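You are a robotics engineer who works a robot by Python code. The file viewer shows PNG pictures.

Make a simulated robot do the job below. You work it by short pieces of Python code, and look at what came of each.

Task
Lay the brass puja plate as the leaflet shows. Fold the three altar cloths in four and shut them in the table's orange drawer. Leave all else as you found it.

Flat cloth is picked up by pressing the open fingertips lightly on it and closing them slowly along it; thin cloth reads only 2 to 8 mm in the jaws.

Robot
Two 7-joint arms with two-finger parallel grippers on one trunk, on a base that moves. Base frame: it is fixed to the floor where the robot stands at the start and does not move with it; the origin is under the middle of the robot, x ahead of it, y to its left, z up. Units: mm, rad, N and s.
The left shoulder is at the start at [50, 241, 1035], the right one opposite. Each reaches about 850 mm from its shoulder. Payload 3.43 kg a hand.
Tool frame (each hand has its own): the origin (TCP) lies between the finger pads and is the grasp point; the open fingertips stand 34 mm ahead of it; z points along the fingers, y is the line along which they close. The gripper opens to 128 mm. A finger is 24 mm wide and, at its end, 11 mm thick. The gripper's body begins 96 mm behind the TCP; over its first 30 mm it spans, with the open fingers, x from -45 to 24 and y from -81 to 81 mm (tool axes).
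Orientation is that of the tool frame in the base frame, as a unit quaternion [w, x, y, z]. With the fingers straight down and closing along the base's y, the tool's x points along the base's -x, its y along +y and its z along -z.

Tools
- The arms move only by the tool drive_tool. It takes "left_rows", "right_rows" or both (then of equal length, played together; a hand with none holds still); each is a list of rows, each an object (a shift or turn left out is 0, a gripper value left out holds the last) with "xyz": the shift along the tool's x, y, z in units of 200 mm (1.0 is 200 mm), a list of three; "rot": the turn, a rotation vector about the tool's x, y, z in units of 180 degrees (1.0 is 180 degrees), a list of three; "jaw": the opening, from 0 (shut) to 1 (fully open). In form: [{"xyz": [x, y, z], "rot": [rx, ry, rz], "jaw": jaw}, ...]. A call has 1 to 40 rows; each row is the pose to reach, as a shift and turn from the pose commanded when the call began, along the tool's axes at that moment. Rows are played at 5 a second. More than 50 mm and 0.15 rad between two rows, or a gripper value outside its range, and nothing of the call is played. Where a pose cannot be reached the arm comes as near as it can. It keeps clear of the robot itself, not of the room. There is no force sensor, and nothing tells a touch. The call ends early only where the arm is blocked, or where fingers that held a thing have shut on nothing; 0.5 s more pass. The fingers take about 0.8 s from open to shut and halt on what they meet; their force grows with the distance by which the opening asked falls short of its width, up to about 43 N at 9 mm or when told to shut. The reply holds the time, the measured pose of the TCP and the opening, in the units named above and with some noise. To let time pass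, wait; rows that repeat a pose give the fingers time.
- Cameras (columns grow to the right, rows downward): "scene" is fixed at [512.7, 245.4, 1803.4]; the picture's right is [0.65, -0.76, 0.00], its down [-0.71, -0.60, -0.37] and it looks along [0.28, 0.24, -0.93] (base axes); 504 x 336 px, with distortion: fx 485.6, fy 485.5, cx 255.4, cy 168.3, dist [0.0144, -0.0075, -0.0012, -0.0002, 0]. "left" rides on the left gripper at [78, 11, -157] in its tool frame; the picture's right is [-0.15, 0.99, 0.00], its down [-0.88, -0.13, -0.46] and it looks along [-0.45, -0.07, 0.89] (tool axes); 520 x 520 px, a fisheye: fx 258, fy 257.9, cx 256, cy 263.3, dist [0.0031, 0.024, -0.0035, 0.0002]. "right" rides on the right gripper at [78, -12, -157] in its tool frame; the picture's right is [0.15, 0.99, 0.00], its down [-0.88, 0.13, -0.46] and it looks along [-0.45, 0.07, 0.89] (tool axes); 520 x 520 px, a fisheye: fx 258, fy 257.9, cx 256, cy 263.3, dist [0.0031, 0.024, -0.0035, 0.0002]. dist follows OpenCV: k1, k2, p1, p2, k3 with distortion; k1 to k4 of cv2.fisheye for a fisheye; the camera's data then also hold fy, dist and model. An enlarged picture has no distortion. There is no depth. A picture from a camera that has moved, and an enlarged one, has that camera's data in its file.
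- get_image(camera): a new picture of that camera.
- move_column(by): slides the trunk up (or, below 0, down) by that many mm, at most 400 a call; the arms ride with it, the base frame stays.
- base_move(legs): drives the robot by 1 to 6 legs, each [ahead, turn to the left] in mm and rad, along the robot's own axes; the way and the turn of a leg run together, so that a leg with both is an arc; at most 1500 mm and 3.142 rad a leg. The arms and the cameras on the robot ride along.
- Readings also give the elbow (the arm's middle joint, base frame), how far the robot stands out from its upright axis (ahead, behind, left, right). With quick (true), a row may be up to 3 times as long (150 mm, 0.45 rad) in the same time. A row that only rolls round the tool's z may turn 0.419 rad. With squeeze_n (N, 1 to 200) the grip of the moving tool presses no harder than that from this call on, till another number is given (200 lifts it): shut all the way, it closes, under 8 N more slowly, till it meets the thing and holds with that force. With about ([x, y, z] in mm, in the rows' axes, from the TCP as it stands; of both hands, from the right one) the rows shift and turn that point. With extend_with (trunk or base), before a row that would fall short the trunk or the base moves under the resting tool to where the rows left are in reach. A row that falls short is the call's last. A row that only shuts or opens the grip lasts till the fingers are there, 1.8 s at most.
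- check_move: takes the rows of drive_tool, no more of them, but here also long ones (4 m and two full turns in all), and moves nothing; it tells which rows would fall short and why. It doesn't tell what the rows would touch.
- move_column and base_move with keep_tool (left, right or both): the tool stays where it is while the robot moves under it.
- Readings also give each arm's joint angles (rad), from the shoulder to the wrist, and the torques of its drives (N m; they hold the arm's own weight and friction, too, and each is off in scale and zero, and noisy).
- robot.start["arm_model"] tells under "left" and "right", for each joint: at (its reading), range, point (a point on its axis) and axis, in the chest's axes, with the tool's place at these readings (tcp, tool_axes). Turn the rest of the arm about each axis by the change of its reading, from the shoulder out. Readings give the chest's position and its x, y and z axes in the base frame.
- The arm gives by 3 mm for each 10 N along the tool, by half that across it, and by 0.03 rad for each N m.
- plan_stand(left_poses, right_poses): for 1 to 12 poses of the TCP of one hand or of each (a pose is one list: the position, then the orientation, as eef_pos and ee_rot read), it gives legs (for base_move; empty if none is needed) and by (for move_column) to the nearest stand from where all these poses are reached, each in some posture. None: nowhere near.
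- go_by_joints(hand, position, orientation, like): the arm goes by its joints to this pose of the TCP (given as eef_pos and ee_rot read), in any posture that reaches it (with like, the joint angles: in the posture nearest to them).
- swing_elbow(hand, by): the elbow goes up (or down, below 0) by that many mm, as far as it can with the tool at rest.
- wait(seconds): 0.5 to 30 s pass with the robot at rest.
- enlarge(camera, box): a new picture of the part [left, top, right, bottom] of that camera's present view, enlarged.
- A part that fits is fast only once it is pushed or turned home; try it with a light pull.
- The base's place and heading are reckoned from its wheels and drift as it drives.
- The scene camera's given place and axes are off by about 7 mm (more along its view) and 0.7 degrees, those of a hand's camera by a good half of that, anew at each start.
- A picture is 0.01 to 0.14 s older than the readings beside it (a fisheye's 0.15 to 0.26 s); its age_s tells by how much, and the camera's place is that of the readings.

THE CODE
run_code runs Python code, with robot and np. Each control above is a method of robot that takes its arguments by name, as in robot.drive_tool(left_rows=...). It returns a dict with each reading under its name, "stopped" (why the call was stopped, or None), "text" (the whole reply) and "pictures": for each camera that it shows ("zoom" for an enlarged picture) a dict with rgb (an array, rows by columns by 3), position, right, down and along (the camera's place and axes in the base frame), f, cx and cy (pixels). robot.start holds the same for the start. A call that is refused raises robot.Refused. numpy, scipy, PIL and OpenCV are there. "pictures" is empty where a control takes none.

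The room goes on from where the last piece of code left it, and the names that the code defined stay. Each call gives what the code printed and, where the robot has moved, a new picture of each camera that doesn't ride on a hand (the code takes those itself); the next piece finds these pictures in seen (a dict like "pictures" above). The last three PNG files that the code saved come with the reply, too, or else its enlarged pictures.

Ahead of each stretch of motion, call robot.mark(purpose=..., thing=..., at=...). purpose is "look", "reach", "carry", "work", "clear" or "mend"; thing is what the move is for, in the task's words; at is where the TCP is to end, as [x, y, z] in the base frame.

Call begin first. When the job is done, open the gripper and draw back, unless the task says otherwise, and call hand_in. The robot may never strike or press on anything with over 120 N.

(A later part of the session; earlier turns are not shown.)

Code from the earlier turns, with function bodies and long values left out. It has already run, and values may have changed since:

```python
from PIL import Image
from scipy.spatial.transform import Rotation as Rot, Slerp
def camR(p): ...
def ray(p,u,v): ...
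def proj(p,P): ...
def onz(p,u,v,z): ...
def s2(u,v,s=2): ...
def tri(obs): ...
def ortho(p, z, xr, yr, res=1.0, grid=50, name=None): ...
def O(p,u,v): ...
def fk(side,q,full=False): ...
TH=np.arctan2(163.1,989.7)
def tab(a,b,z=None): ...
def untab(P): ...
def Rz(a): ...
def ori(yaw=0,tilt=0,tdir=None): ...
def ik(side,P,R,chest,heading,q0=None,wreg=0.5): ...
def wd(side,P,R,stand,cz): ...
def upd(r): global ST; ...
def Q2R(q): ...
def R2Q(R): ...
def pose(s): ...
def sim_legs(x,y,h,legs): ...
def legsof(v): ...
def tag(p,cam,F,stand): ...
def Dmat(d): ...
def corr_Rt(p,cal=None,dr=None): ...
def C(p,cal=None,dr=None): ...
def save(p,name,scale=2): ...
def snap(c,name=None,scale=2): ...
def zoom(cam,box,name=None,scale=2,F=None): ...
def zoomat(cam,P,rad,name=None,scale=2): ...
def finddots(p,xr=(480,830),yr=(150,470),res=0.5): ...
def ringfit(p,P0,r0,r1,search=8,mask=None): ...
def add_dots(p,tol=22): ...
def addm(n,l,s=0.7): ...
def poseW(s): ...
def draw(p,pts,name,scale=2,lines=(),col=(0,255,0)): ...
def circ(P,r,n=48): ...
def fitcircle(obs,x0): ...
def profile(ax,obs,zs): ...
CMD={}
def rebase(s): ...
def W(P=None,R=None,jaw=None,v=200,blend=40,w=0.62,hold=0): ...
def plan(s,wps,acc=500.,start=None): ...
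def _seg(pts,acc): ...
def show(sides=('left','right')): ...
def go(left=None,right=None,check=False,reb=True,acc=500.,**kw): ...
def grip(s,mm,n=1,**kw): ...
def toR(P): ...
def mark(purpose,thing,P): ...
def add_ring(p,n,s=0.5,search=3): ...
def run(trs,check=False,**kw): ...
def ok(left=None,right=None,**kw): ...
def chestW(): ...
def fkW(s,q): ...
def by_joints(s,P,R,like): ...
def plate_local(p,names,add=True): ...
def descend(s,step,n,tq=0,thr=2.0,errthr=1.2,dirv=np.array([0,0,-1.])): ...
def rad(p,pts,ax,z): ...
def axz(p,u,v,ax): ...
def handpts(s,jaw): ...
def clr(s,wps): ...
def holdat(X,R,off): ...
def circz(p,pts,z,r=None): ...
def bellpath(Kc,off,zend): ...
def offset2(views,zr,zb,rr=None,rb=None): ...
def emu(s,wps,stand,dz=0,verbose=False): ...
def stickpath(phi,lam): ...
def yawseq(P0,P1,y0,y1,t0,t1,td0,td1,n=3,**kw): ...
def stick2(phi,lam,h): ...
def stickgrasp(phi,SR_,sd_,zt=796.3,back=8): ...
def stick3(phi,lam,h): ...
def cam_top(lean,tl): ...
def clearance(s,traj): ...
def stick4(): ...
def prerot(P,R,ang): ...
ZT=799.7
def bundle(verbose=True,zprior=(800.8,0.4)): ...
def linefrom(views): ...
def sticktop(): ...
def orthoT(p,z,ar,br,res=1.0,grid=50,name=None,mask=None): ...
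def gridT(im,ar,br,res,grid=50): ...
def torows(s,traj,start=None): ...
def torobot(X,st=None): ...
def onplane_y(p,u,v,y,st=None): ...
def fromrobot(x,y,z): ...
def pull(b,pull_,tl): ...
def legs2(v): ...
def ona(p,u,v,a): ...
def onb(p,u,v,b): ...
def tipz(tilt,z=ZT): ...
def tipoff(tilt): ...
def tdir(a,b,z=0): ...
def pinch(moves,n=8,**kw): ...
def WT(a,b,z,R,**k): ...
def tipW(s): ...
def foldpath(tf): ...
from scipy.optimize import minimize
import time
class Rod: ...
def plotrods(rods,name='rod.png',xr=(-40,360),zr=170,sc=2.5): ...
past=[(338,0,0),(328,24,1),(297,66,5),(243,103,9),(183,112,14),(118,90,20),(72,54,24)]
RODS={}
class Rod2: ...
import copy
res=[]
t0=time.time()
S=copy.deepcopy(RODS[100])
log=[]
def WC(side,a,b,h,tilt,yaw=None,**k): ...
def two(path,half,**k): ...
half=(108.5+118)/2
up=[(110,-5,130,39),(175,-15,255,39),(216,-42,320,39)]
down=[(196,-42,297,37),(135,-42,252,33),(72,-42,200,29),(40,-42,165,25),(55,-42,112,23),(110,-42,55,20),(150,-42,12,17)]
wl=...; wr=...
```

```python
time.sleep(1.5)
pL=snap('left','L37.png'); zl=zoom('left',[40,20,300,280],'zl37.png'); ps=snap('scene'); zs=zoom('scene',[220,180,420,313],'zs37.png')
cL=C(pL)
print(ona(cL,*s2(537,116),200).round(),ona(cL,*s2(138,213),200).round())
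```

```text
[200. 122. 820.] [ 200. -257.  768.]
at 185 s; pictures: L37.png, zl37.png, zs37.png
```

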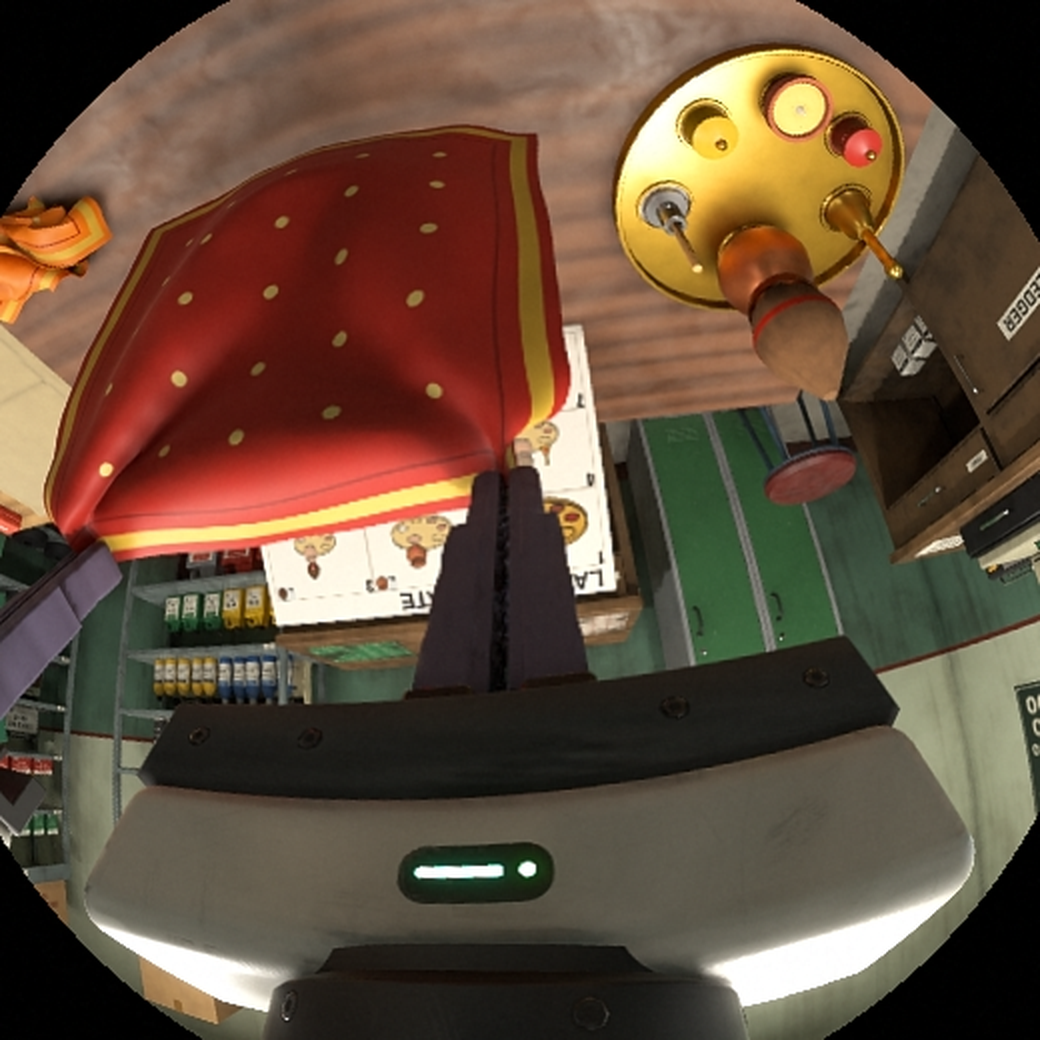

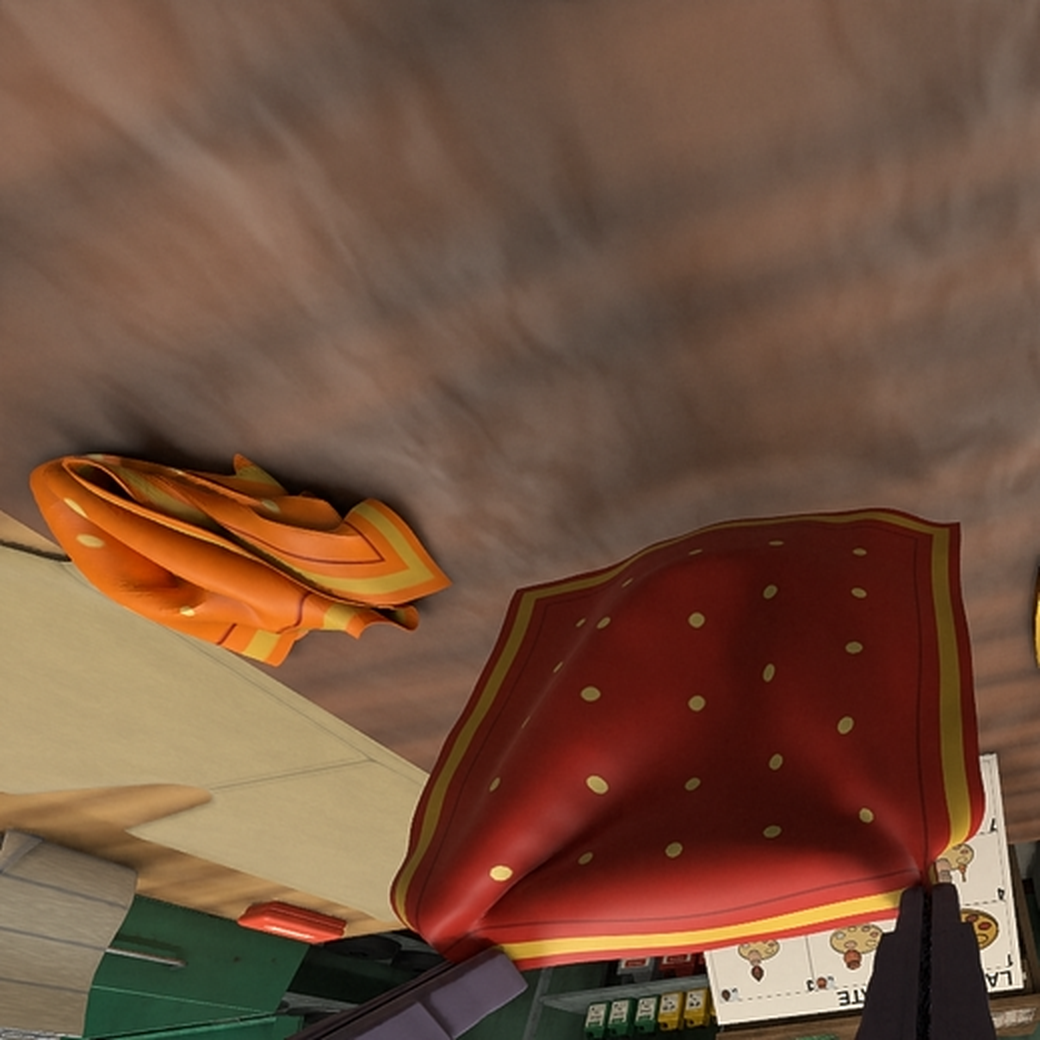

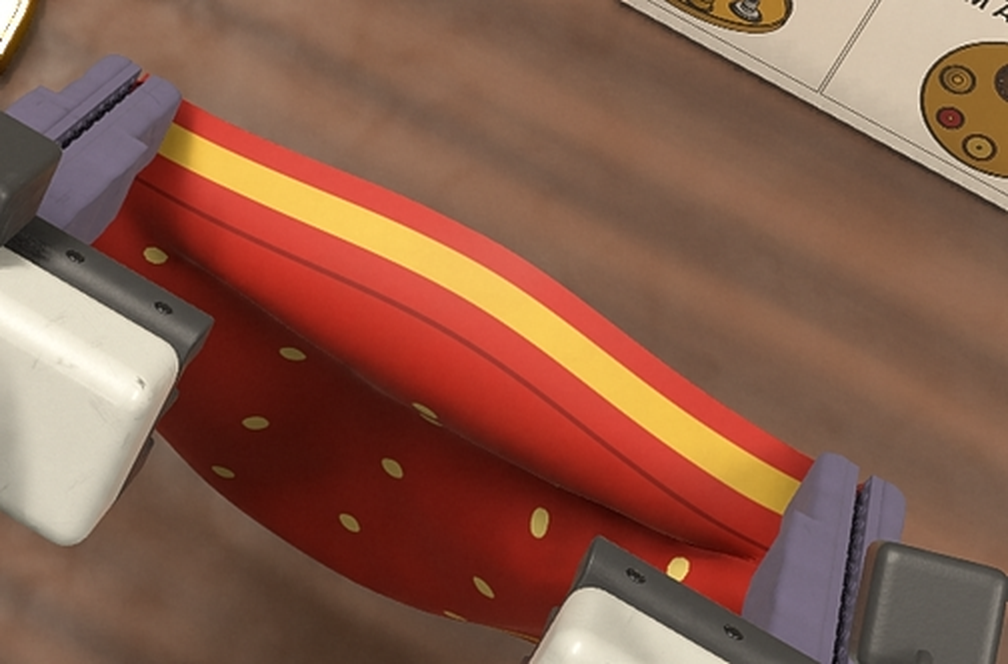

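```python
down=[(192,-42,296,37),(135,-42,252,33),(76,-42,202,29),(45,-42,168,25)]
wl,wr=two(down,half,v=110,blend=30)
mark('work','red altar cloth',wl[-1]['P'])
go(left=wl,right=wr,acc=250)
pL=snap('left','L38.png'); pR=snap('right','R38.png')
```

```text
t 188.1 12 rows
left tab [  39.8   71.4 1003.9] err [ 0.8  0.  -0.7] rot err 0.0094 open 2.4 q [1.54, 0.46, -1.55, 2.22, 1.13, -1.67, 1.74] elb [ -11.  365. 1213.]
right tab [  39.5 -155.2 1003.7] err [ 1.1  0.1 -0.5] rot err 0.0046 open 2.2 q [1.44, 0.84, -1.44, 2.39, -2.04, 1.63, 1.5] elb [ -88. -455. 1194.]
at 189 s; pictures: scene, L38.png, R38.png
```

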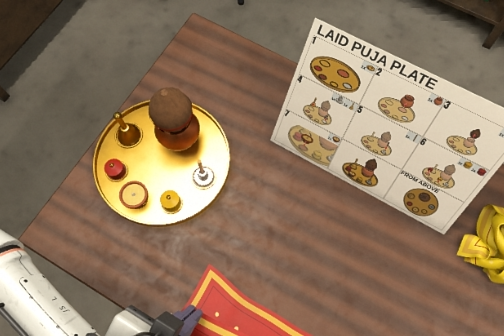

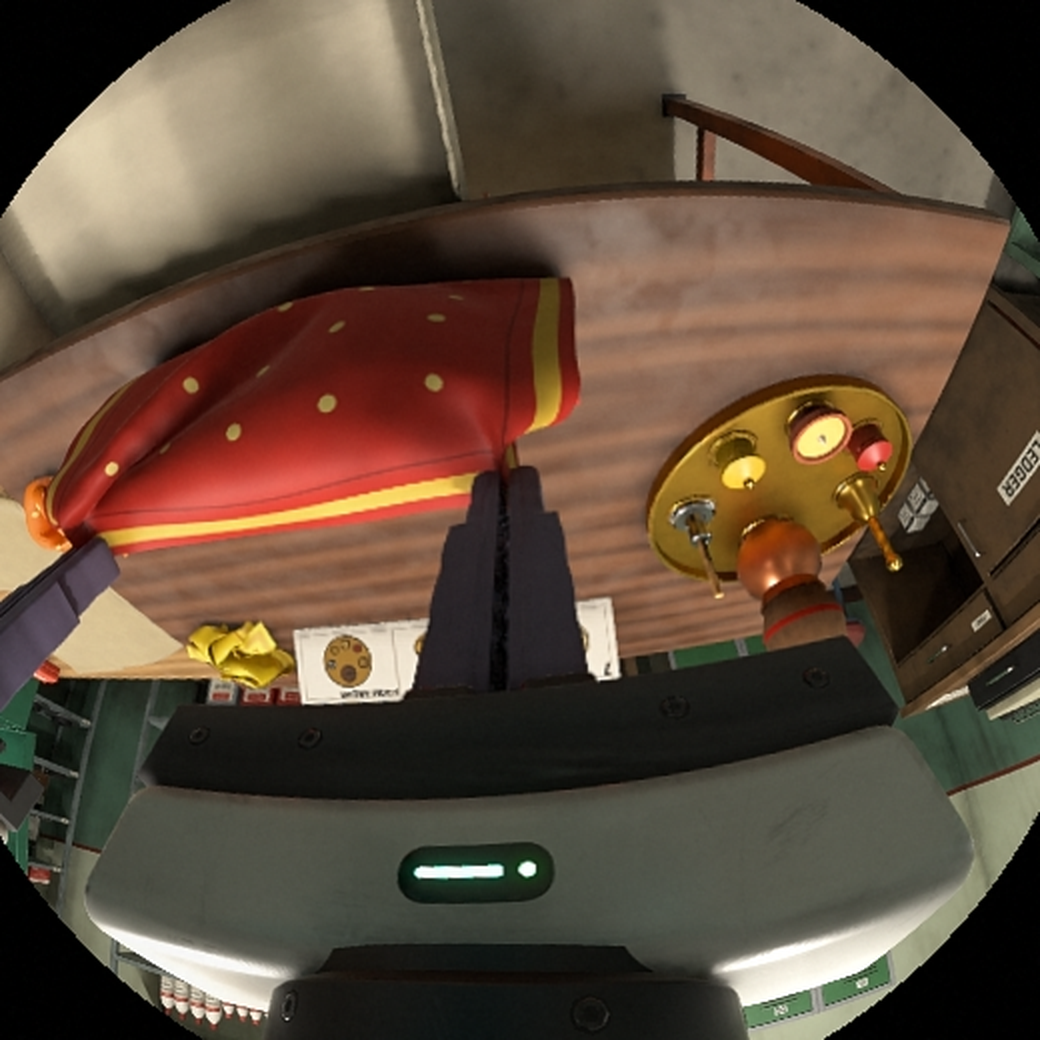

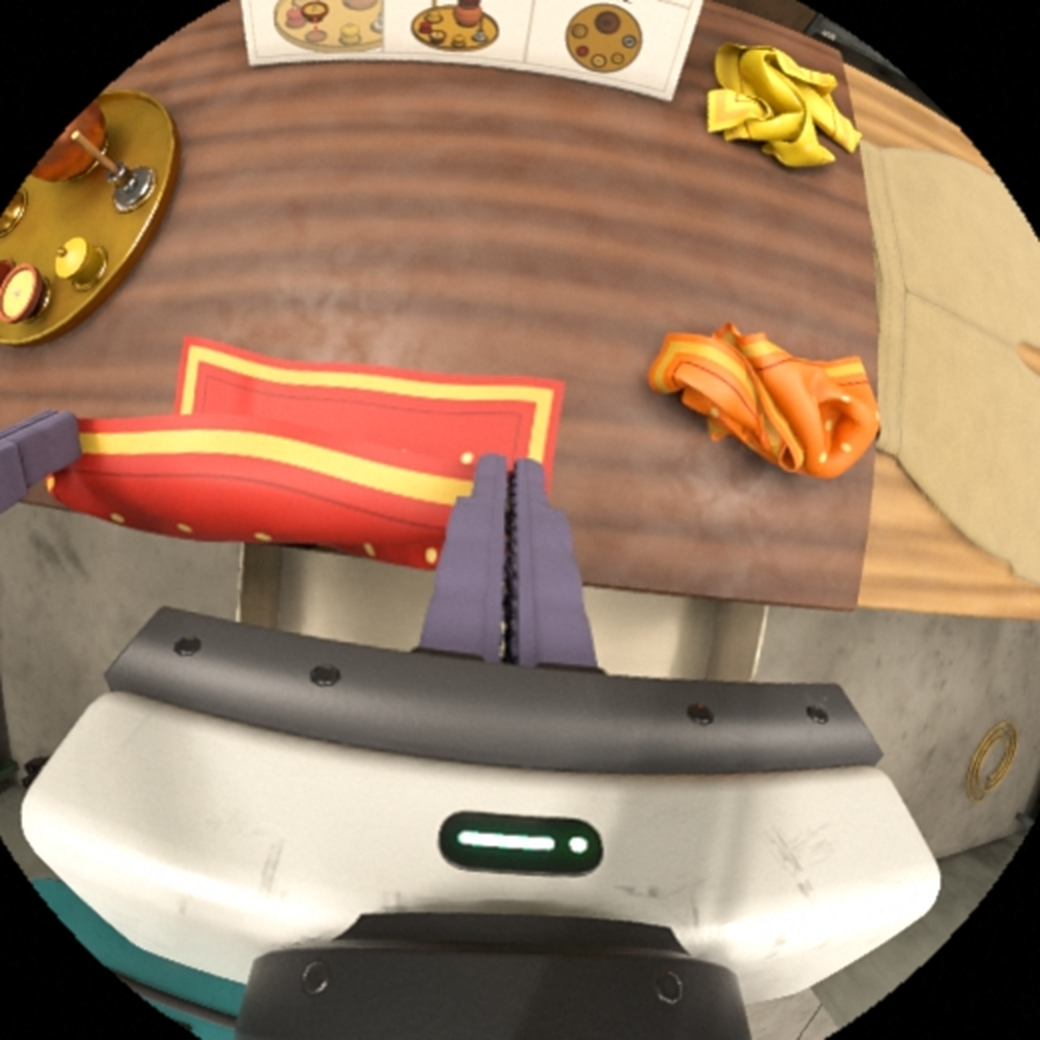

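```python
cR=C(pR); cS=C(snap('scene'))
A_=untab(onz(cR,*s2(186,337),801)); B_=untab(onz(cR,*s2(565,381),801)); M_=untab(onz(cR,*s2(372,369),801))
print(A_.round(1),B_.round(1),M_.round(1),np.linalg.norm(A_-B_), untab(onz(cS,210.5,264.5,801)).round(1))
print(tipW('left'),tipW('right'))
```

```text
[152.9 121.7 801. ] [ 144.7 -196.1  801. ] [135.  -49.9 801. ] 317.9173086467666 [154.4 119.9 801. ]
[ 54.00649223  71.55435013 973.00713565] [  53.71261413 -155.25845666  972.8299585 ]
at 189 s; pictures: none, as the robot has not moved
```

```python
def two2(path,half,**k):
    return [WC('left',a+sk,b+half,h,t,**k) for a,b,h,t,sk in path],[WC('right',a-sk,b-half,h,t,**k) for a,b,h,t,sk in path]
path=[(26,-40,148,23,2),(34,-38,108,21,3),(82,-37,52,19,4),(122,-37,16,17,4)]
wl,wr=two2(path,half,v=100,blend=20)
if ok(left=wl,right=wr):
    mark('work','red altar cloth',wl[-1]['P'])
    go(left=wl,right=wr,acc=250)
    pL=snap('left','L39.png'); pR=snap('right','R39.png')
```

```text
11 rows; every row is in reach
t 191.2 11 rows
left tab [127.   75.7 851.5] err [-0.5  0.4 -0.1] rot err 0.0072 open 2.4 q [1.32, 0.43, -1.72, 1.73, 1.0, -1.3, 1.42] elb [ -16.  355. 1145.]
right tab [ 118.3 -150.3  851.3] err [0.3 0.1 0.1] rot err 0.0037 open 2.2 q [1.22, 0.7, -1.6, 1.87, -2.2, 1.31, 1.26] elb [ -72. -421. 1131.]
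at 191 s; pictures: scene, L39.png, R39.png
```

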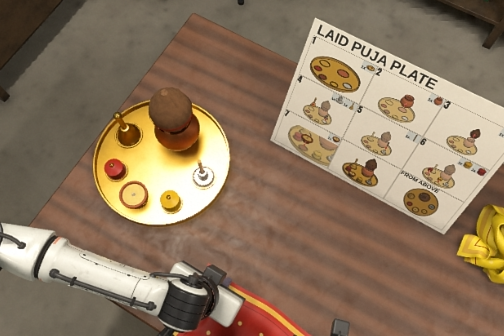

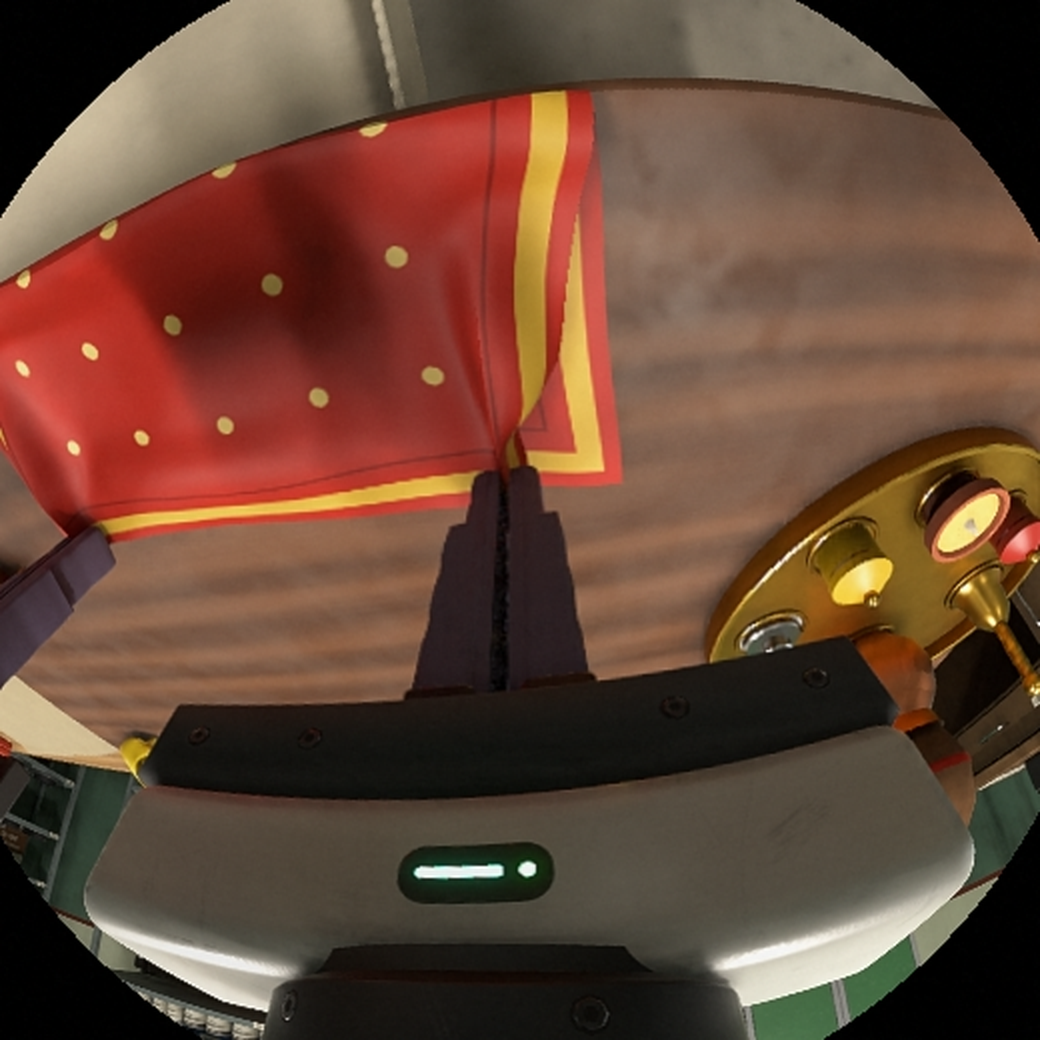

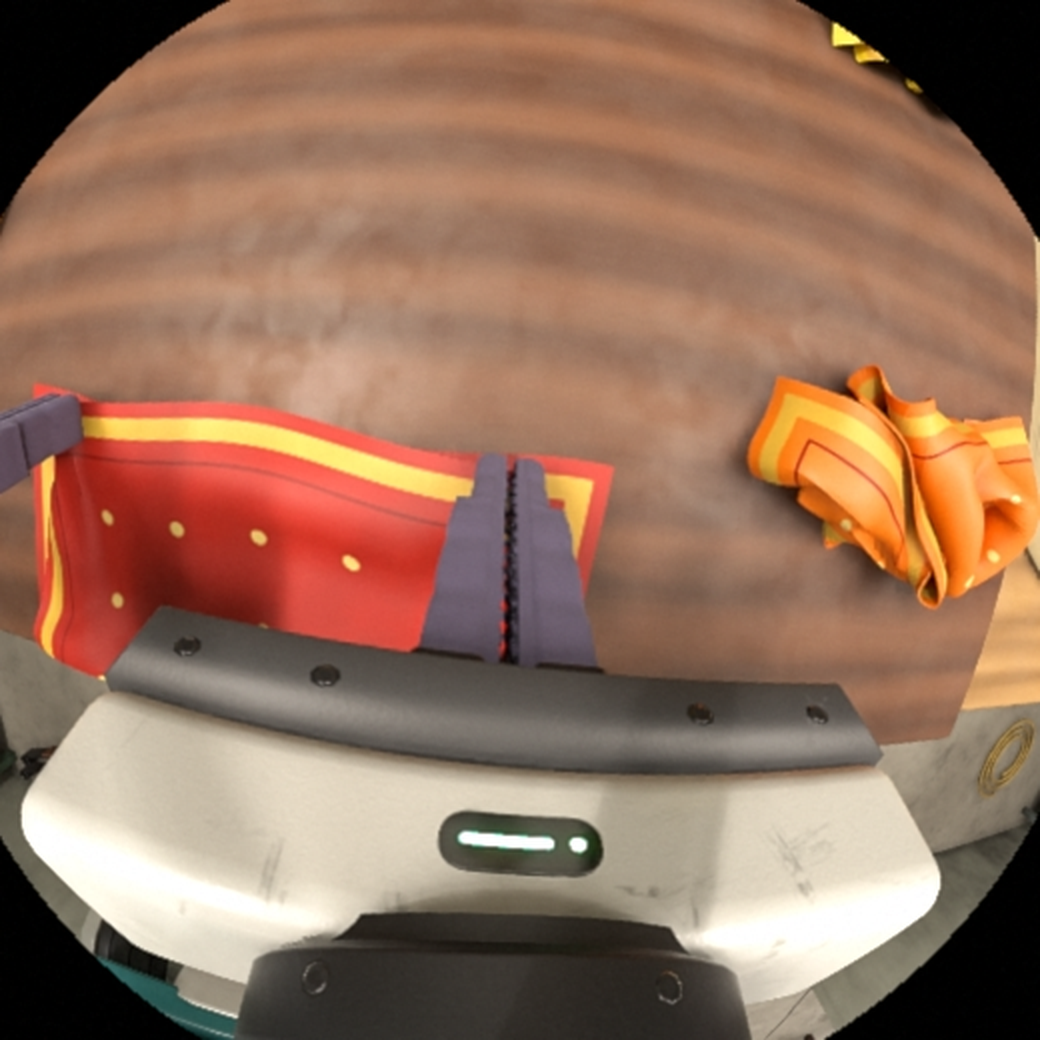

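```python
cR=C(pR); cL=C(pL)
A_=untab(onz(cL,*s2(622,484),801)); A2=untab(onz(cR,*s2(33,383),801)); B_=untab(onz(cR,*s2(614,466),801))
print(A_.round(1),A2.round(1),B_.round(1),np.linalg.norm(A_-B_))
print('fold',untab(onz(cL,*s2(592,90),805)).round(1),'mid dot',untab(onz(cL,*s2(372,128),808)).round(1))
print([untab(onz(cL,*s2(*uv),806)).round().tolist() for uv in [(396,257),(272,285),(172,325),(90,351),(22,368)]])
```

```text
[155.1 125.  801. ] [154.7 125.6 801. ] [ 141.7 -197.1  801. ] 322.427125891433
fold [ -5.4 122.2 805. ] mid dot [ -4.7  56.4 808. ]
[[39.0, 53.0, 806.0], [37.0, 8.0, 806.0], [38.0, -38.0, 806.0], [35.0, -84.0, 806.0], [28.0, -130.0, 806.0]]
at 191 s; pictures: none, as the robot has not moved
```

```python
def unpinch(moves,mm=36,n=5,**kw):
    trs={}
    for s,d in moves.items():
        P,R=CMD[s]; tr=[]
        for i in range(1,n+1):
            f=max(0,(i-1)/n)
            tr.append((P+np.array(d)*f,R,(2.5+(mm-2.5)*i/n)/128))
        tr.append((P+np.array(d),R,mm/128)); trs[s]=tr
    return run(trs,**kw)
wl,wr=two2([(129.5,-36,3.0,17,6.5)],half,v=40)
mark('work','red altar cloth',wl[-1]['P'])
go(left=wl,right=wr)
unpinch({'left':tdir(0.7,16.5),'right':tdir(-0.7,-16.5)})
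zl=zoomat('left',tab(120,92,805),80,'zl40.png'); zr=zoomat('right',tab(125,-166,805),80,'zr40.png')
```

```text
t 192.4 3 rows
left tab [136.5  76.7 839.2] err [-0.1  0.6 -0.8] rot err 0.0047 open 2.4 q [1.31, 0.41, -1.72, 1.66, 1.0, -1.28, 1.38] elb [ -16.  350. 1139.]
right tab [ 123.3 -148.8  839.1] err [ 0.3 -0.4 -0.7] rot err 0.0061 open 2.2 q [1.2, 0.68, -1.61, 1.83, -2.21, 1.29, 1.25] elb [ -69. -416. 1126.]
t 194.6 6 rows
left tab [137.2  93.4 839.2] err [ 0.   0.4 -0.8] rot err 0.0055 open 35.5 q [1.3, 0.46, -1.72, 1.69, 1.0, -1.26, 1.36] elb [ -21.  365. 1140.]
right tab [ 122.8 -165.8  838.9] err [ 0.   0.1 -0.5] rot err 0.0039 open 36.0 q [1.2, 0.73, -1.6, 1.84, -2.2, 1.26, 1.22] elb [ -79. -428. 1128.]
at 195 s; pictures: scene, zl40.png, zr40.png
```

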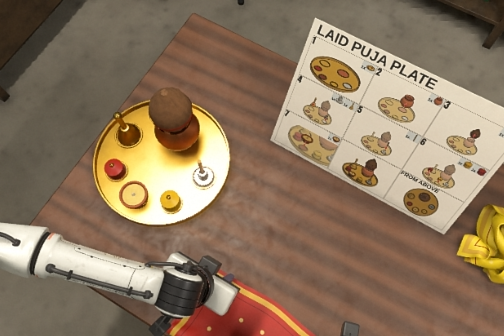

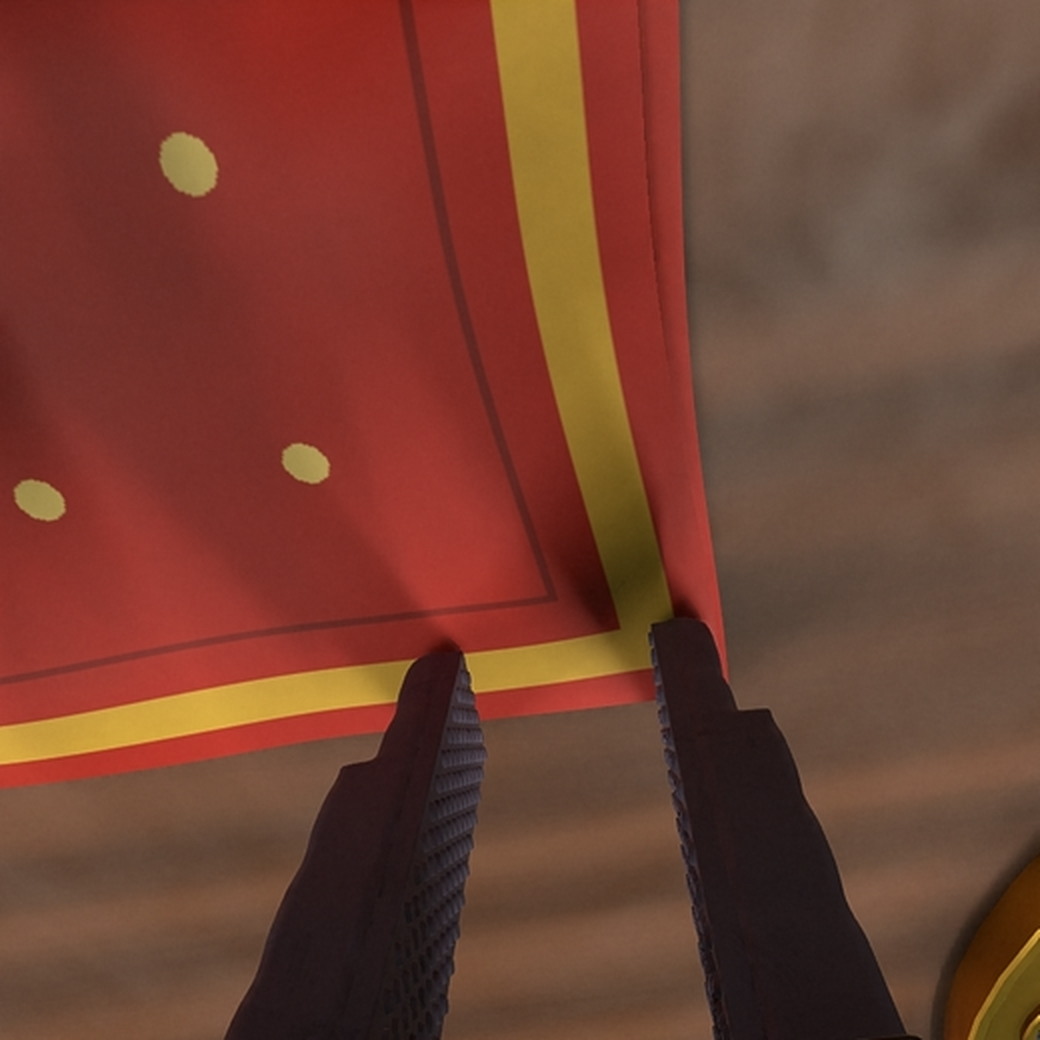

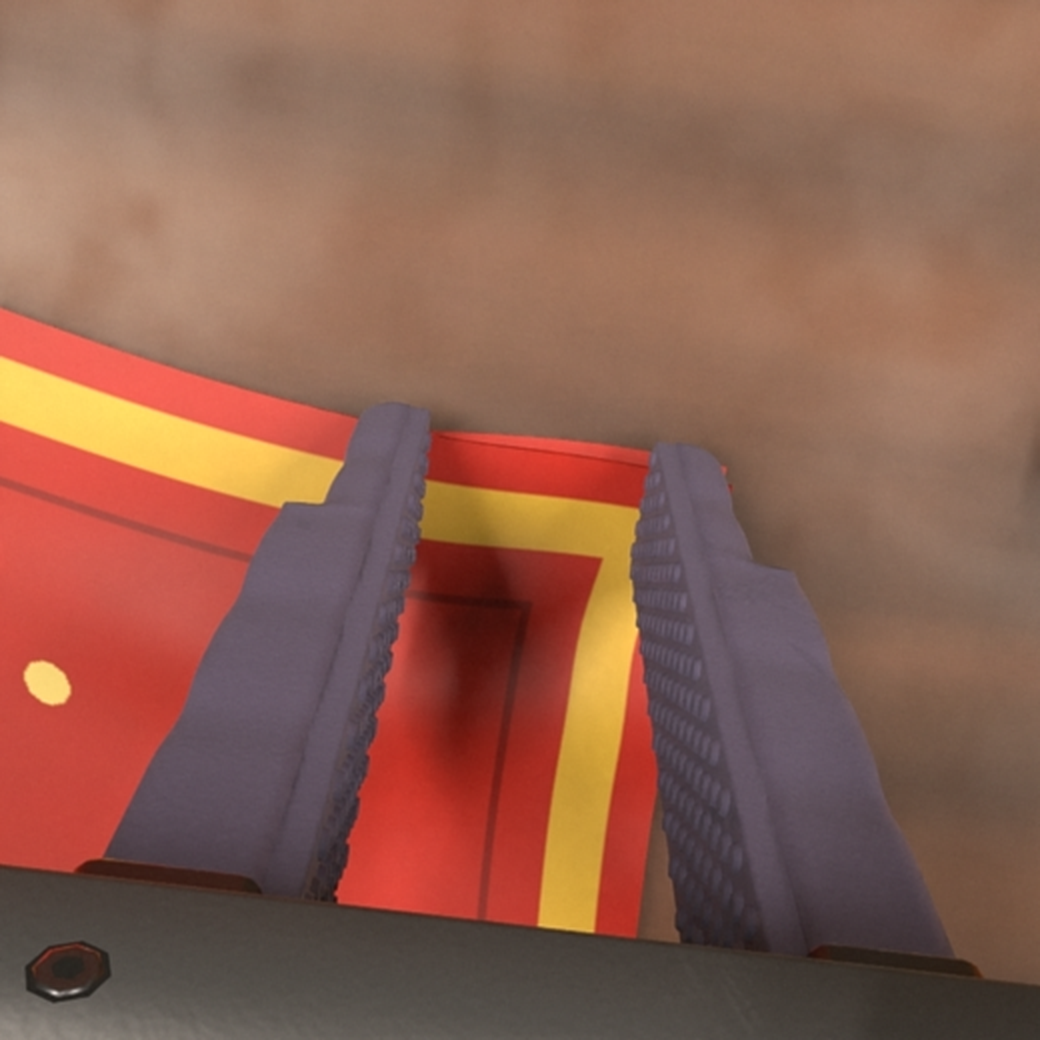

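```python
from scipy.spatial import cKDTree
def hh(wl,wr,acc=500.):
    rebase('left'); rebase('right'); tl=plan('left',wl,acc); tr=plan('right',wr,acc); n=max(len(tl),len(tr)); tl+=[tl[-1]]*(n-len(tl)); tr+=[tr[-1]]*(n-len(tr))
    d=[cKDTree(P+handpts('left',j)@R.T).query(P2+handpts('right',j2)@R2.T)[0].min() for (P,R,j),(P2,R2,j2) in zip(tl,tr)]
    return np.round(d).astype(int).tolist()
def shiftw(wps,stand,dz=0):
    c,h=chestW(); c2=tab(stand[0],stand[1],c[2]+dz); h2=TH+np.radians(stand[2]); Rr_=Rz(h-h2); out=[]
    for w in wps:
        w=dict(w)
        if w['P'] is not None: w['P']=Rr_@(w['P']-c2)+c
        if w['R'] is not None: w['R']=Rr_@w['R']
        out.append(w)
    return out
def Rlean(yaw,tilt,side):
    """tilt: fingers lean to +a ; side: fingers lean to -b (body leans left)"""
    ax=tdir(1,0); return Rot.from_rotvec(-ax*np.radians(side)).as_matrix()@ori(yaw,tilt,0)
print((untab(Rlean(0,0,20)[:,2]*100+tab(0,0,0))).round())
RLs=ori(0,4,0); RRs=ori(180,-4,0)
wl=[WT(146,93,830,ori(0,17,0),v=100,blend=15),WT(25,65,850,ori(0,8,0),jaw=56,v=200),WT(9,-39,825,RLs,v=150)]
wr=[WT(133,-166,830,ori(180,17,0),v=100,blend=15),WT(145,-150,850,ori(180,5,0),jaw=56,v=45),WT(127,-35,825,RRs,v=130)]
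print(hh(wl,wr)); ok(left=wl,right=wr)
def stk(path,**k):
    return [WT(a,b,z,Rlean(0,4,sd),jaw=0,**k) for a,b,z,sd in path],[WT(a+118,b+4,z,Rlean(180,-4,sd),jaw=0,**k) for a,b,z,sd in path]
l1,r1=stk([(9,-39,803,0),(9,-39,975,0)])
for sa in (-358,-430,-470):
  for b0,sd in ((-140,0),(-310,15)):
    l2,r2=stk([(-177,b0,960,sd),(-177,b0,835,sd),(-177,b0+90,740,sd/2+5),(-177,b0+160,672,0 if b0>-200 else 15)])
    print(sa,b0); ok(left=wl+l1+shiftw(l2,(sa,9,-0.3)),right=wr+r1+shiftw(r2,(sa,9,-0.3)))
```

```text
[ -0. -34. -94.]
[97, 89, 76, 61, 41, 39, 42, 44, 46, 47]
10 rows; every row is in reach
-358 -140
28 rows; left hand would fall short: row 16, 17, 18, 19, 20, 21, 22, 23, 24, 25, 26, 27, 28 (row 16: the arm would meet the robot's body; short by 34.0 mm and 0.0 rad; no clear posture reaches the last pose from here; it does with the base -100.0 mm ahead and 0.0 to the left; it does with the tool turned by [-0.035, 0.262, 0.0] rad about the base axes; with extend_with the robot looks for a place from which the rows are in reach)
right hand would fall short: row 20 (row 20: the arm would meet the other arm; short by 33.0 mm and 0.0 rad; another posture of the arm reaches the last pose; with extend_with the robot looks for a place from which the rows are in reach)
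-358 -310
30 rows; left hand would fall short: row 17, 18, 19, 20, 21, 22, 23, 24 (row 17: the arm would meet the robot's body; short by 36.0 mm and 0.035 rad; no clear posture reaches the last pose from here; it does with the base -100.0 mm ahead and 0.0 to the left; it does with the tool turned by [-0.035, 0.244, -0.07] rad about the base axes; with extend_with the robot looks for a place from which the rows are in reach)
right hand would fall short: row 23 (row 23: the arm would meet the other arm; short by 36.0 mm and 0.0 rad; another posture of the arm reaches the last pose; with extend_with the robot looks for a place from which the rows are in reach)
-430 -140
26 rows; left hand would fall short: row 16 (row 16: the arm would meet the robot's body; short by 14.0 mm and 0.0 rad; another posture of the arm reaches the last pose; with extend_with the robot looks for a place from which the rows are in reach)
-430 -310
29 rows; left hand would fall short: row 16, 17, 18, 19, 20, 21, 22, 23, 24, 25 (row 16: the arm would meet the robot's body; short by 6.0 mm and 0.0 rad; another posture of the arm reaches the last pose; with extend_with the robot looks for a place from which the rows are in reach)
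-470 -140
25 rows; every row is in reach
-470 -310
29 rows; left hand would fall short: row 17, 18, 19, 20, 21, 22, 23, 24, 25 (row 17: the arm would meet the robot's body; short by 39.0 mm and 0.035 rad; another posture of the arm reaches the last pose; with extend_with the robot looks for a place from which the rows are in reach)
at 195 s; pictures: scene
```

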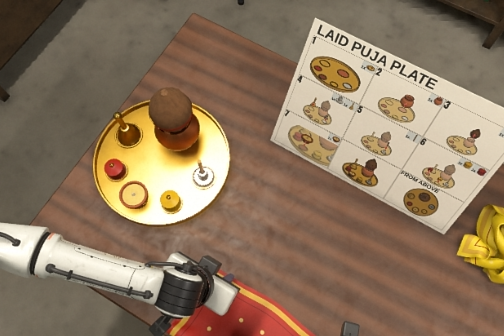

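```python
mark('reach','red altar cloth',wl[-1]['P'])
go(left=wl,right=wr)
pL=snap('left','L41.png'); pR=snap('right','R41.png')
im=np.hstack([orthoT(pL,803,(-40,220),(-250,170),res=0.5,grid=50)]); im2=orthoT(pR,803,(-40,220),(-250,170),res=0.5,grid=50)
Image.fromarray(np.vstack([im,im2])).save('o41.png')
```

```text
t 197.1 10 rows
left tab [  7.  -39.5 858.8] err [-0.5  0.4  0.1] rot err 0.0083 open 55.4 q [1.28, 0.1, -1.67, 1.7, 1.2, -1.5, 1.64] elb [  -2.  255. 1126.]
right tab [129.8 -35.1 858.2] err [-0.5  0.   0.7] rot err 0.0053 open 56.2 q [1.29, 0.22, -1.54, 1.28, -1.76, 1.5, 1.05] elb [ -10. -287. 1132.]
at 197 s; pictures: scene, L41.png, R41.png, o41.png
```

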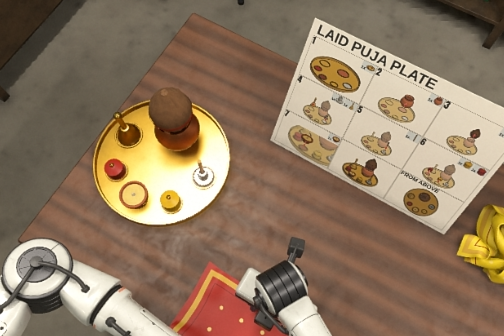

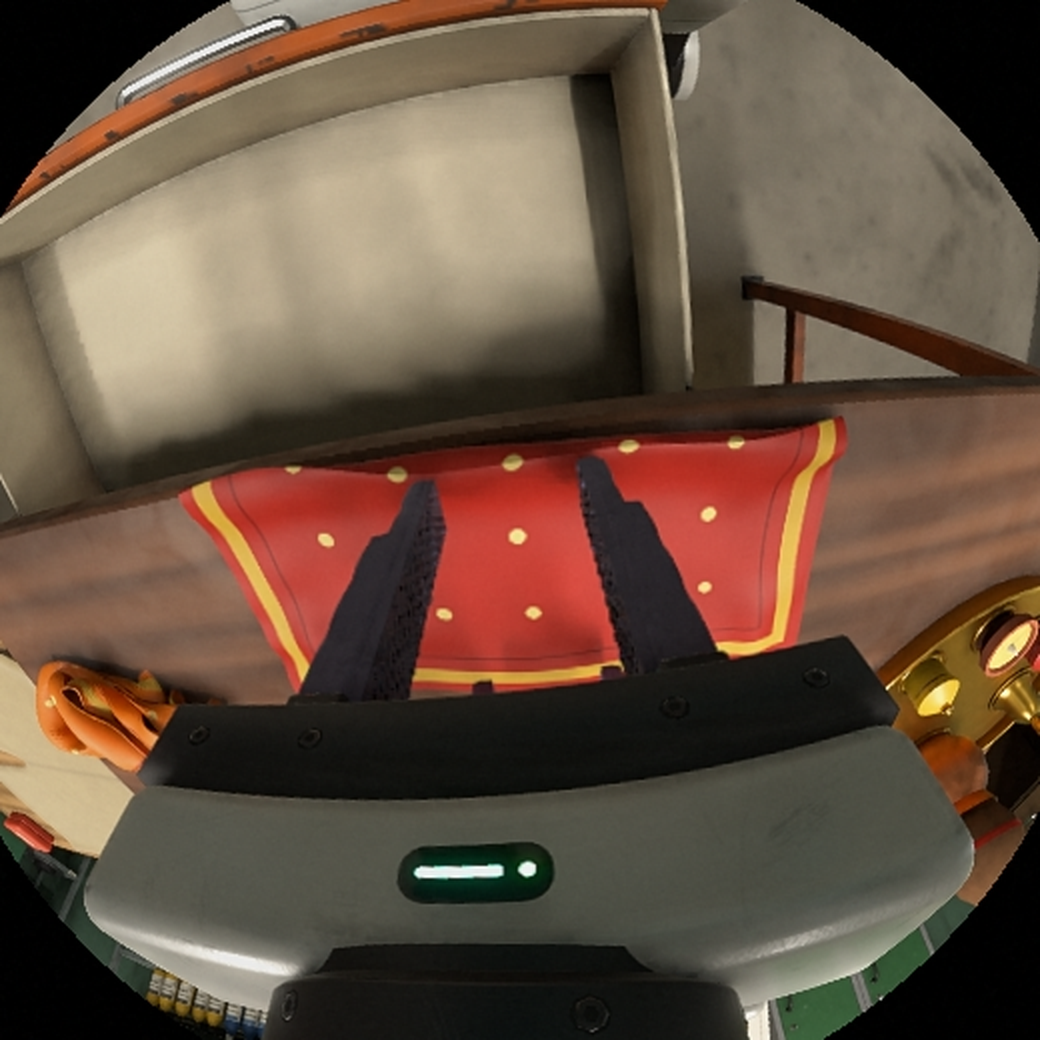

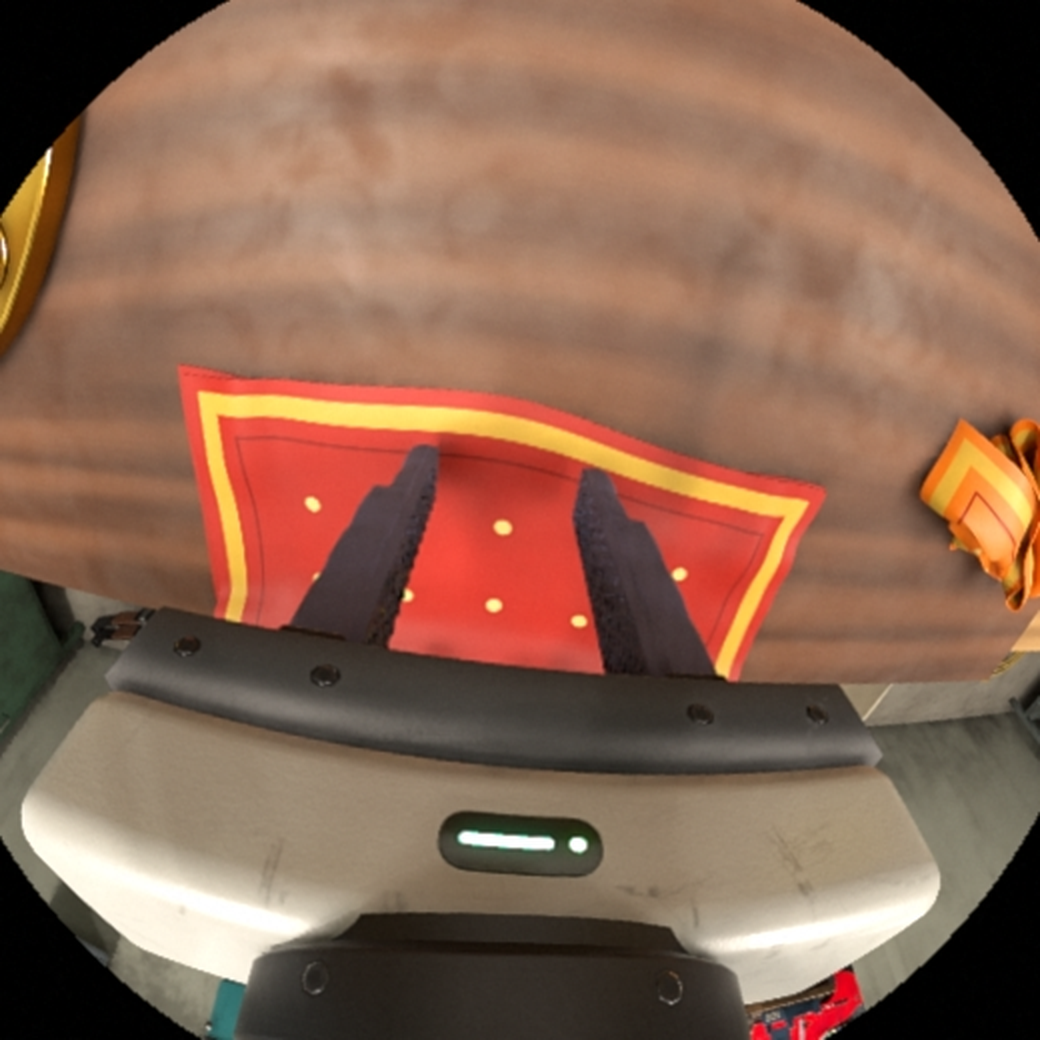

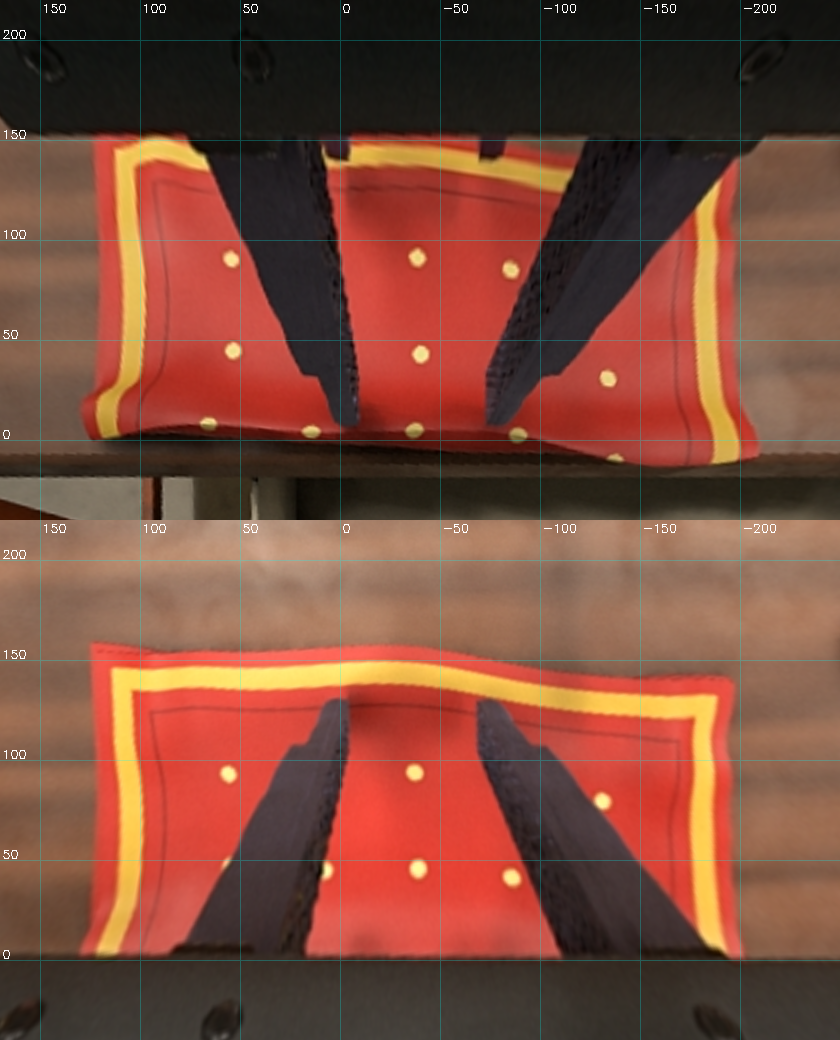

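```python
wl=[WT(11,-37.5,801.5,RLs,v=40)]; wr=[WT(121,-37,801.5,RRs,v=40)]
print(hh(wl,wr))
mark('reach','red altar cloth',wl[-1]['P'])
go(left=wl,right=wr)
print(tipW('left'),tipW('right'))
mark('work','red altar cloth',wl[-1]['P'])
pinch({'left':tdir(0,0,0.5),'right':tdir(0,0,0.5)},n=9)
zl=zoomat('left',tab(11,-37,805),80,'zl42.png'); zr=zoomat('right',tab(135,-37,805),80,'zr42.png')
```

```text
[44, 42, 40, 38]
t 198.2 4 rows
left tab [  8.4 -37.3 836.8] err [ 0.3 -0.2 -1.4] rot err 0.0031 open 55.4 q [1.24, 0.11, -1.7, 1.67, 1.15, -1.45, 1.62] elb [  -5.  258. 1114.]
right tab [123.8 -36.6 837.4] err [-0.4 -0.4 -2. ] rot err 0.0028 open 56.2 q [1.25, 0.23, -1.56, 1.28, -1.79, 1.46, 1.06] elb [ -13. -289. 1122.]
[ 10.83023685 -37.30884625 802.88845307] [121.40995073 -36.73238168 803.48444365]
t 206.8 10 rows
left tab [  9.3 -38.1 837.6] err [-0.7  0.5 -1.7] rot err 0.0057 open 6.7 q [1.24, 0.1, -1.69, 1.67, 1.15, -1.46, 1.62] elb [  -6.  257. 1114.]
right tab [123.7 -36.7 837.3] err [-0.3 -0.3 -1.4] rot err 0.0048 open 2.4 q [1.25, 0.24, -1.56, 1.29, -1.79, 1.46, 1.06] elb [ -14. -291. 1122.]
at 207 s; pictures: scene, zl42.png, zr42.png
```

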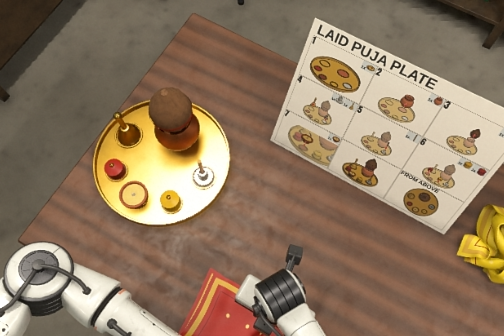

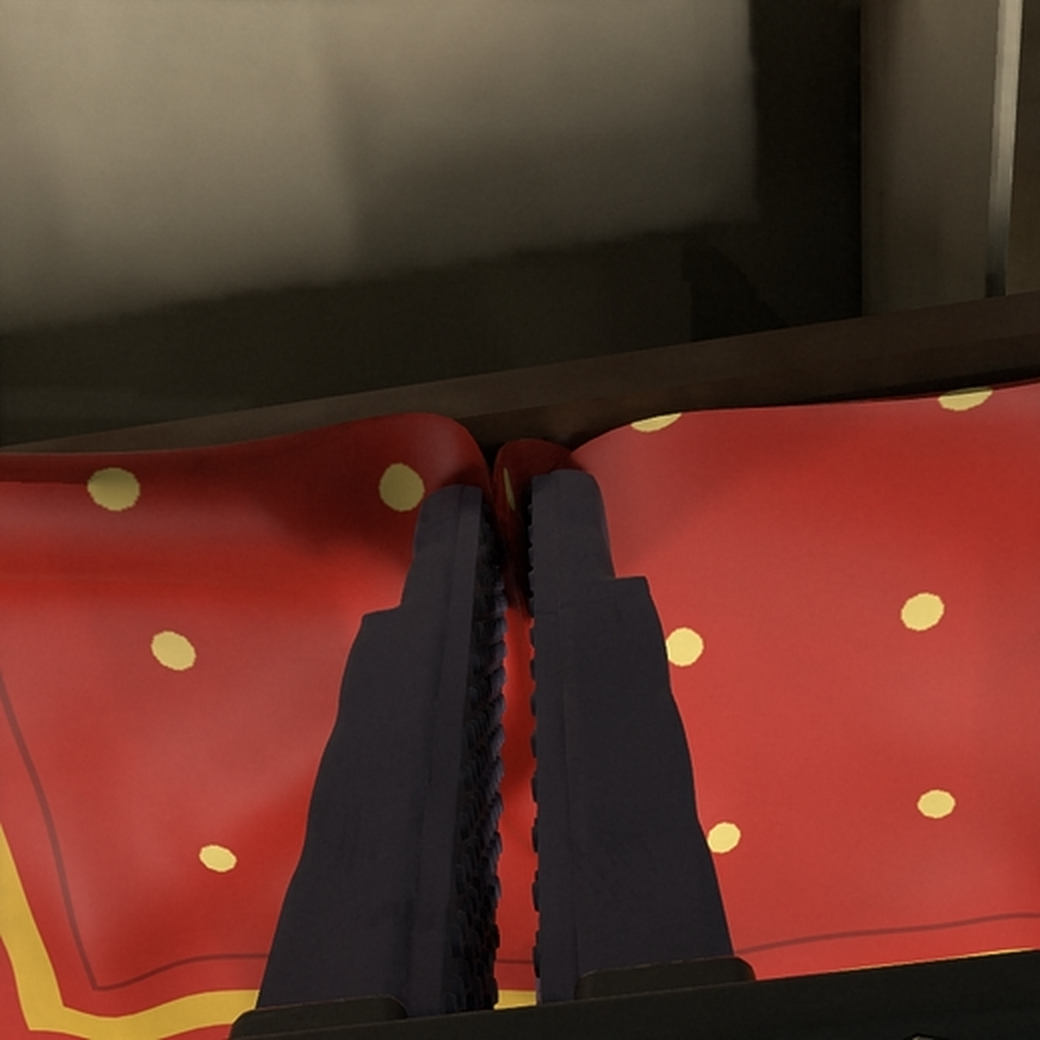

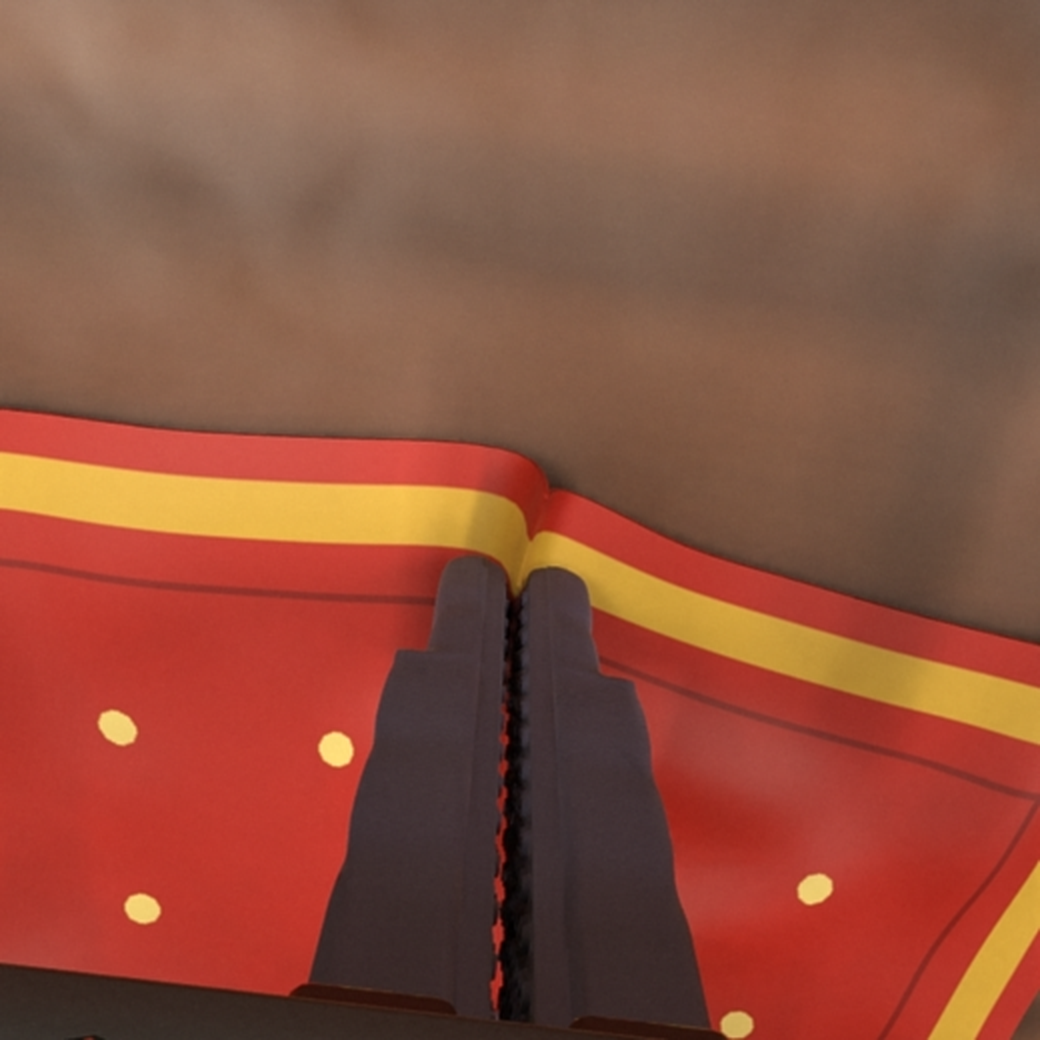

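```python
pL=snap('left','L43.png'); pR=snap('right','R43.png')
im=orthoT(pL,803,(-40,220),(-250,170),res=0.5,grid=50); im2=orthoT(pR,803,(-40,220),(-250,170),res=0.5,grid=50)
Image.fromarray(np.vstack([im,im2])).save('o43.png')
```

```text
at 207 s; pictures: L43.png, R43.png, o43.png
```

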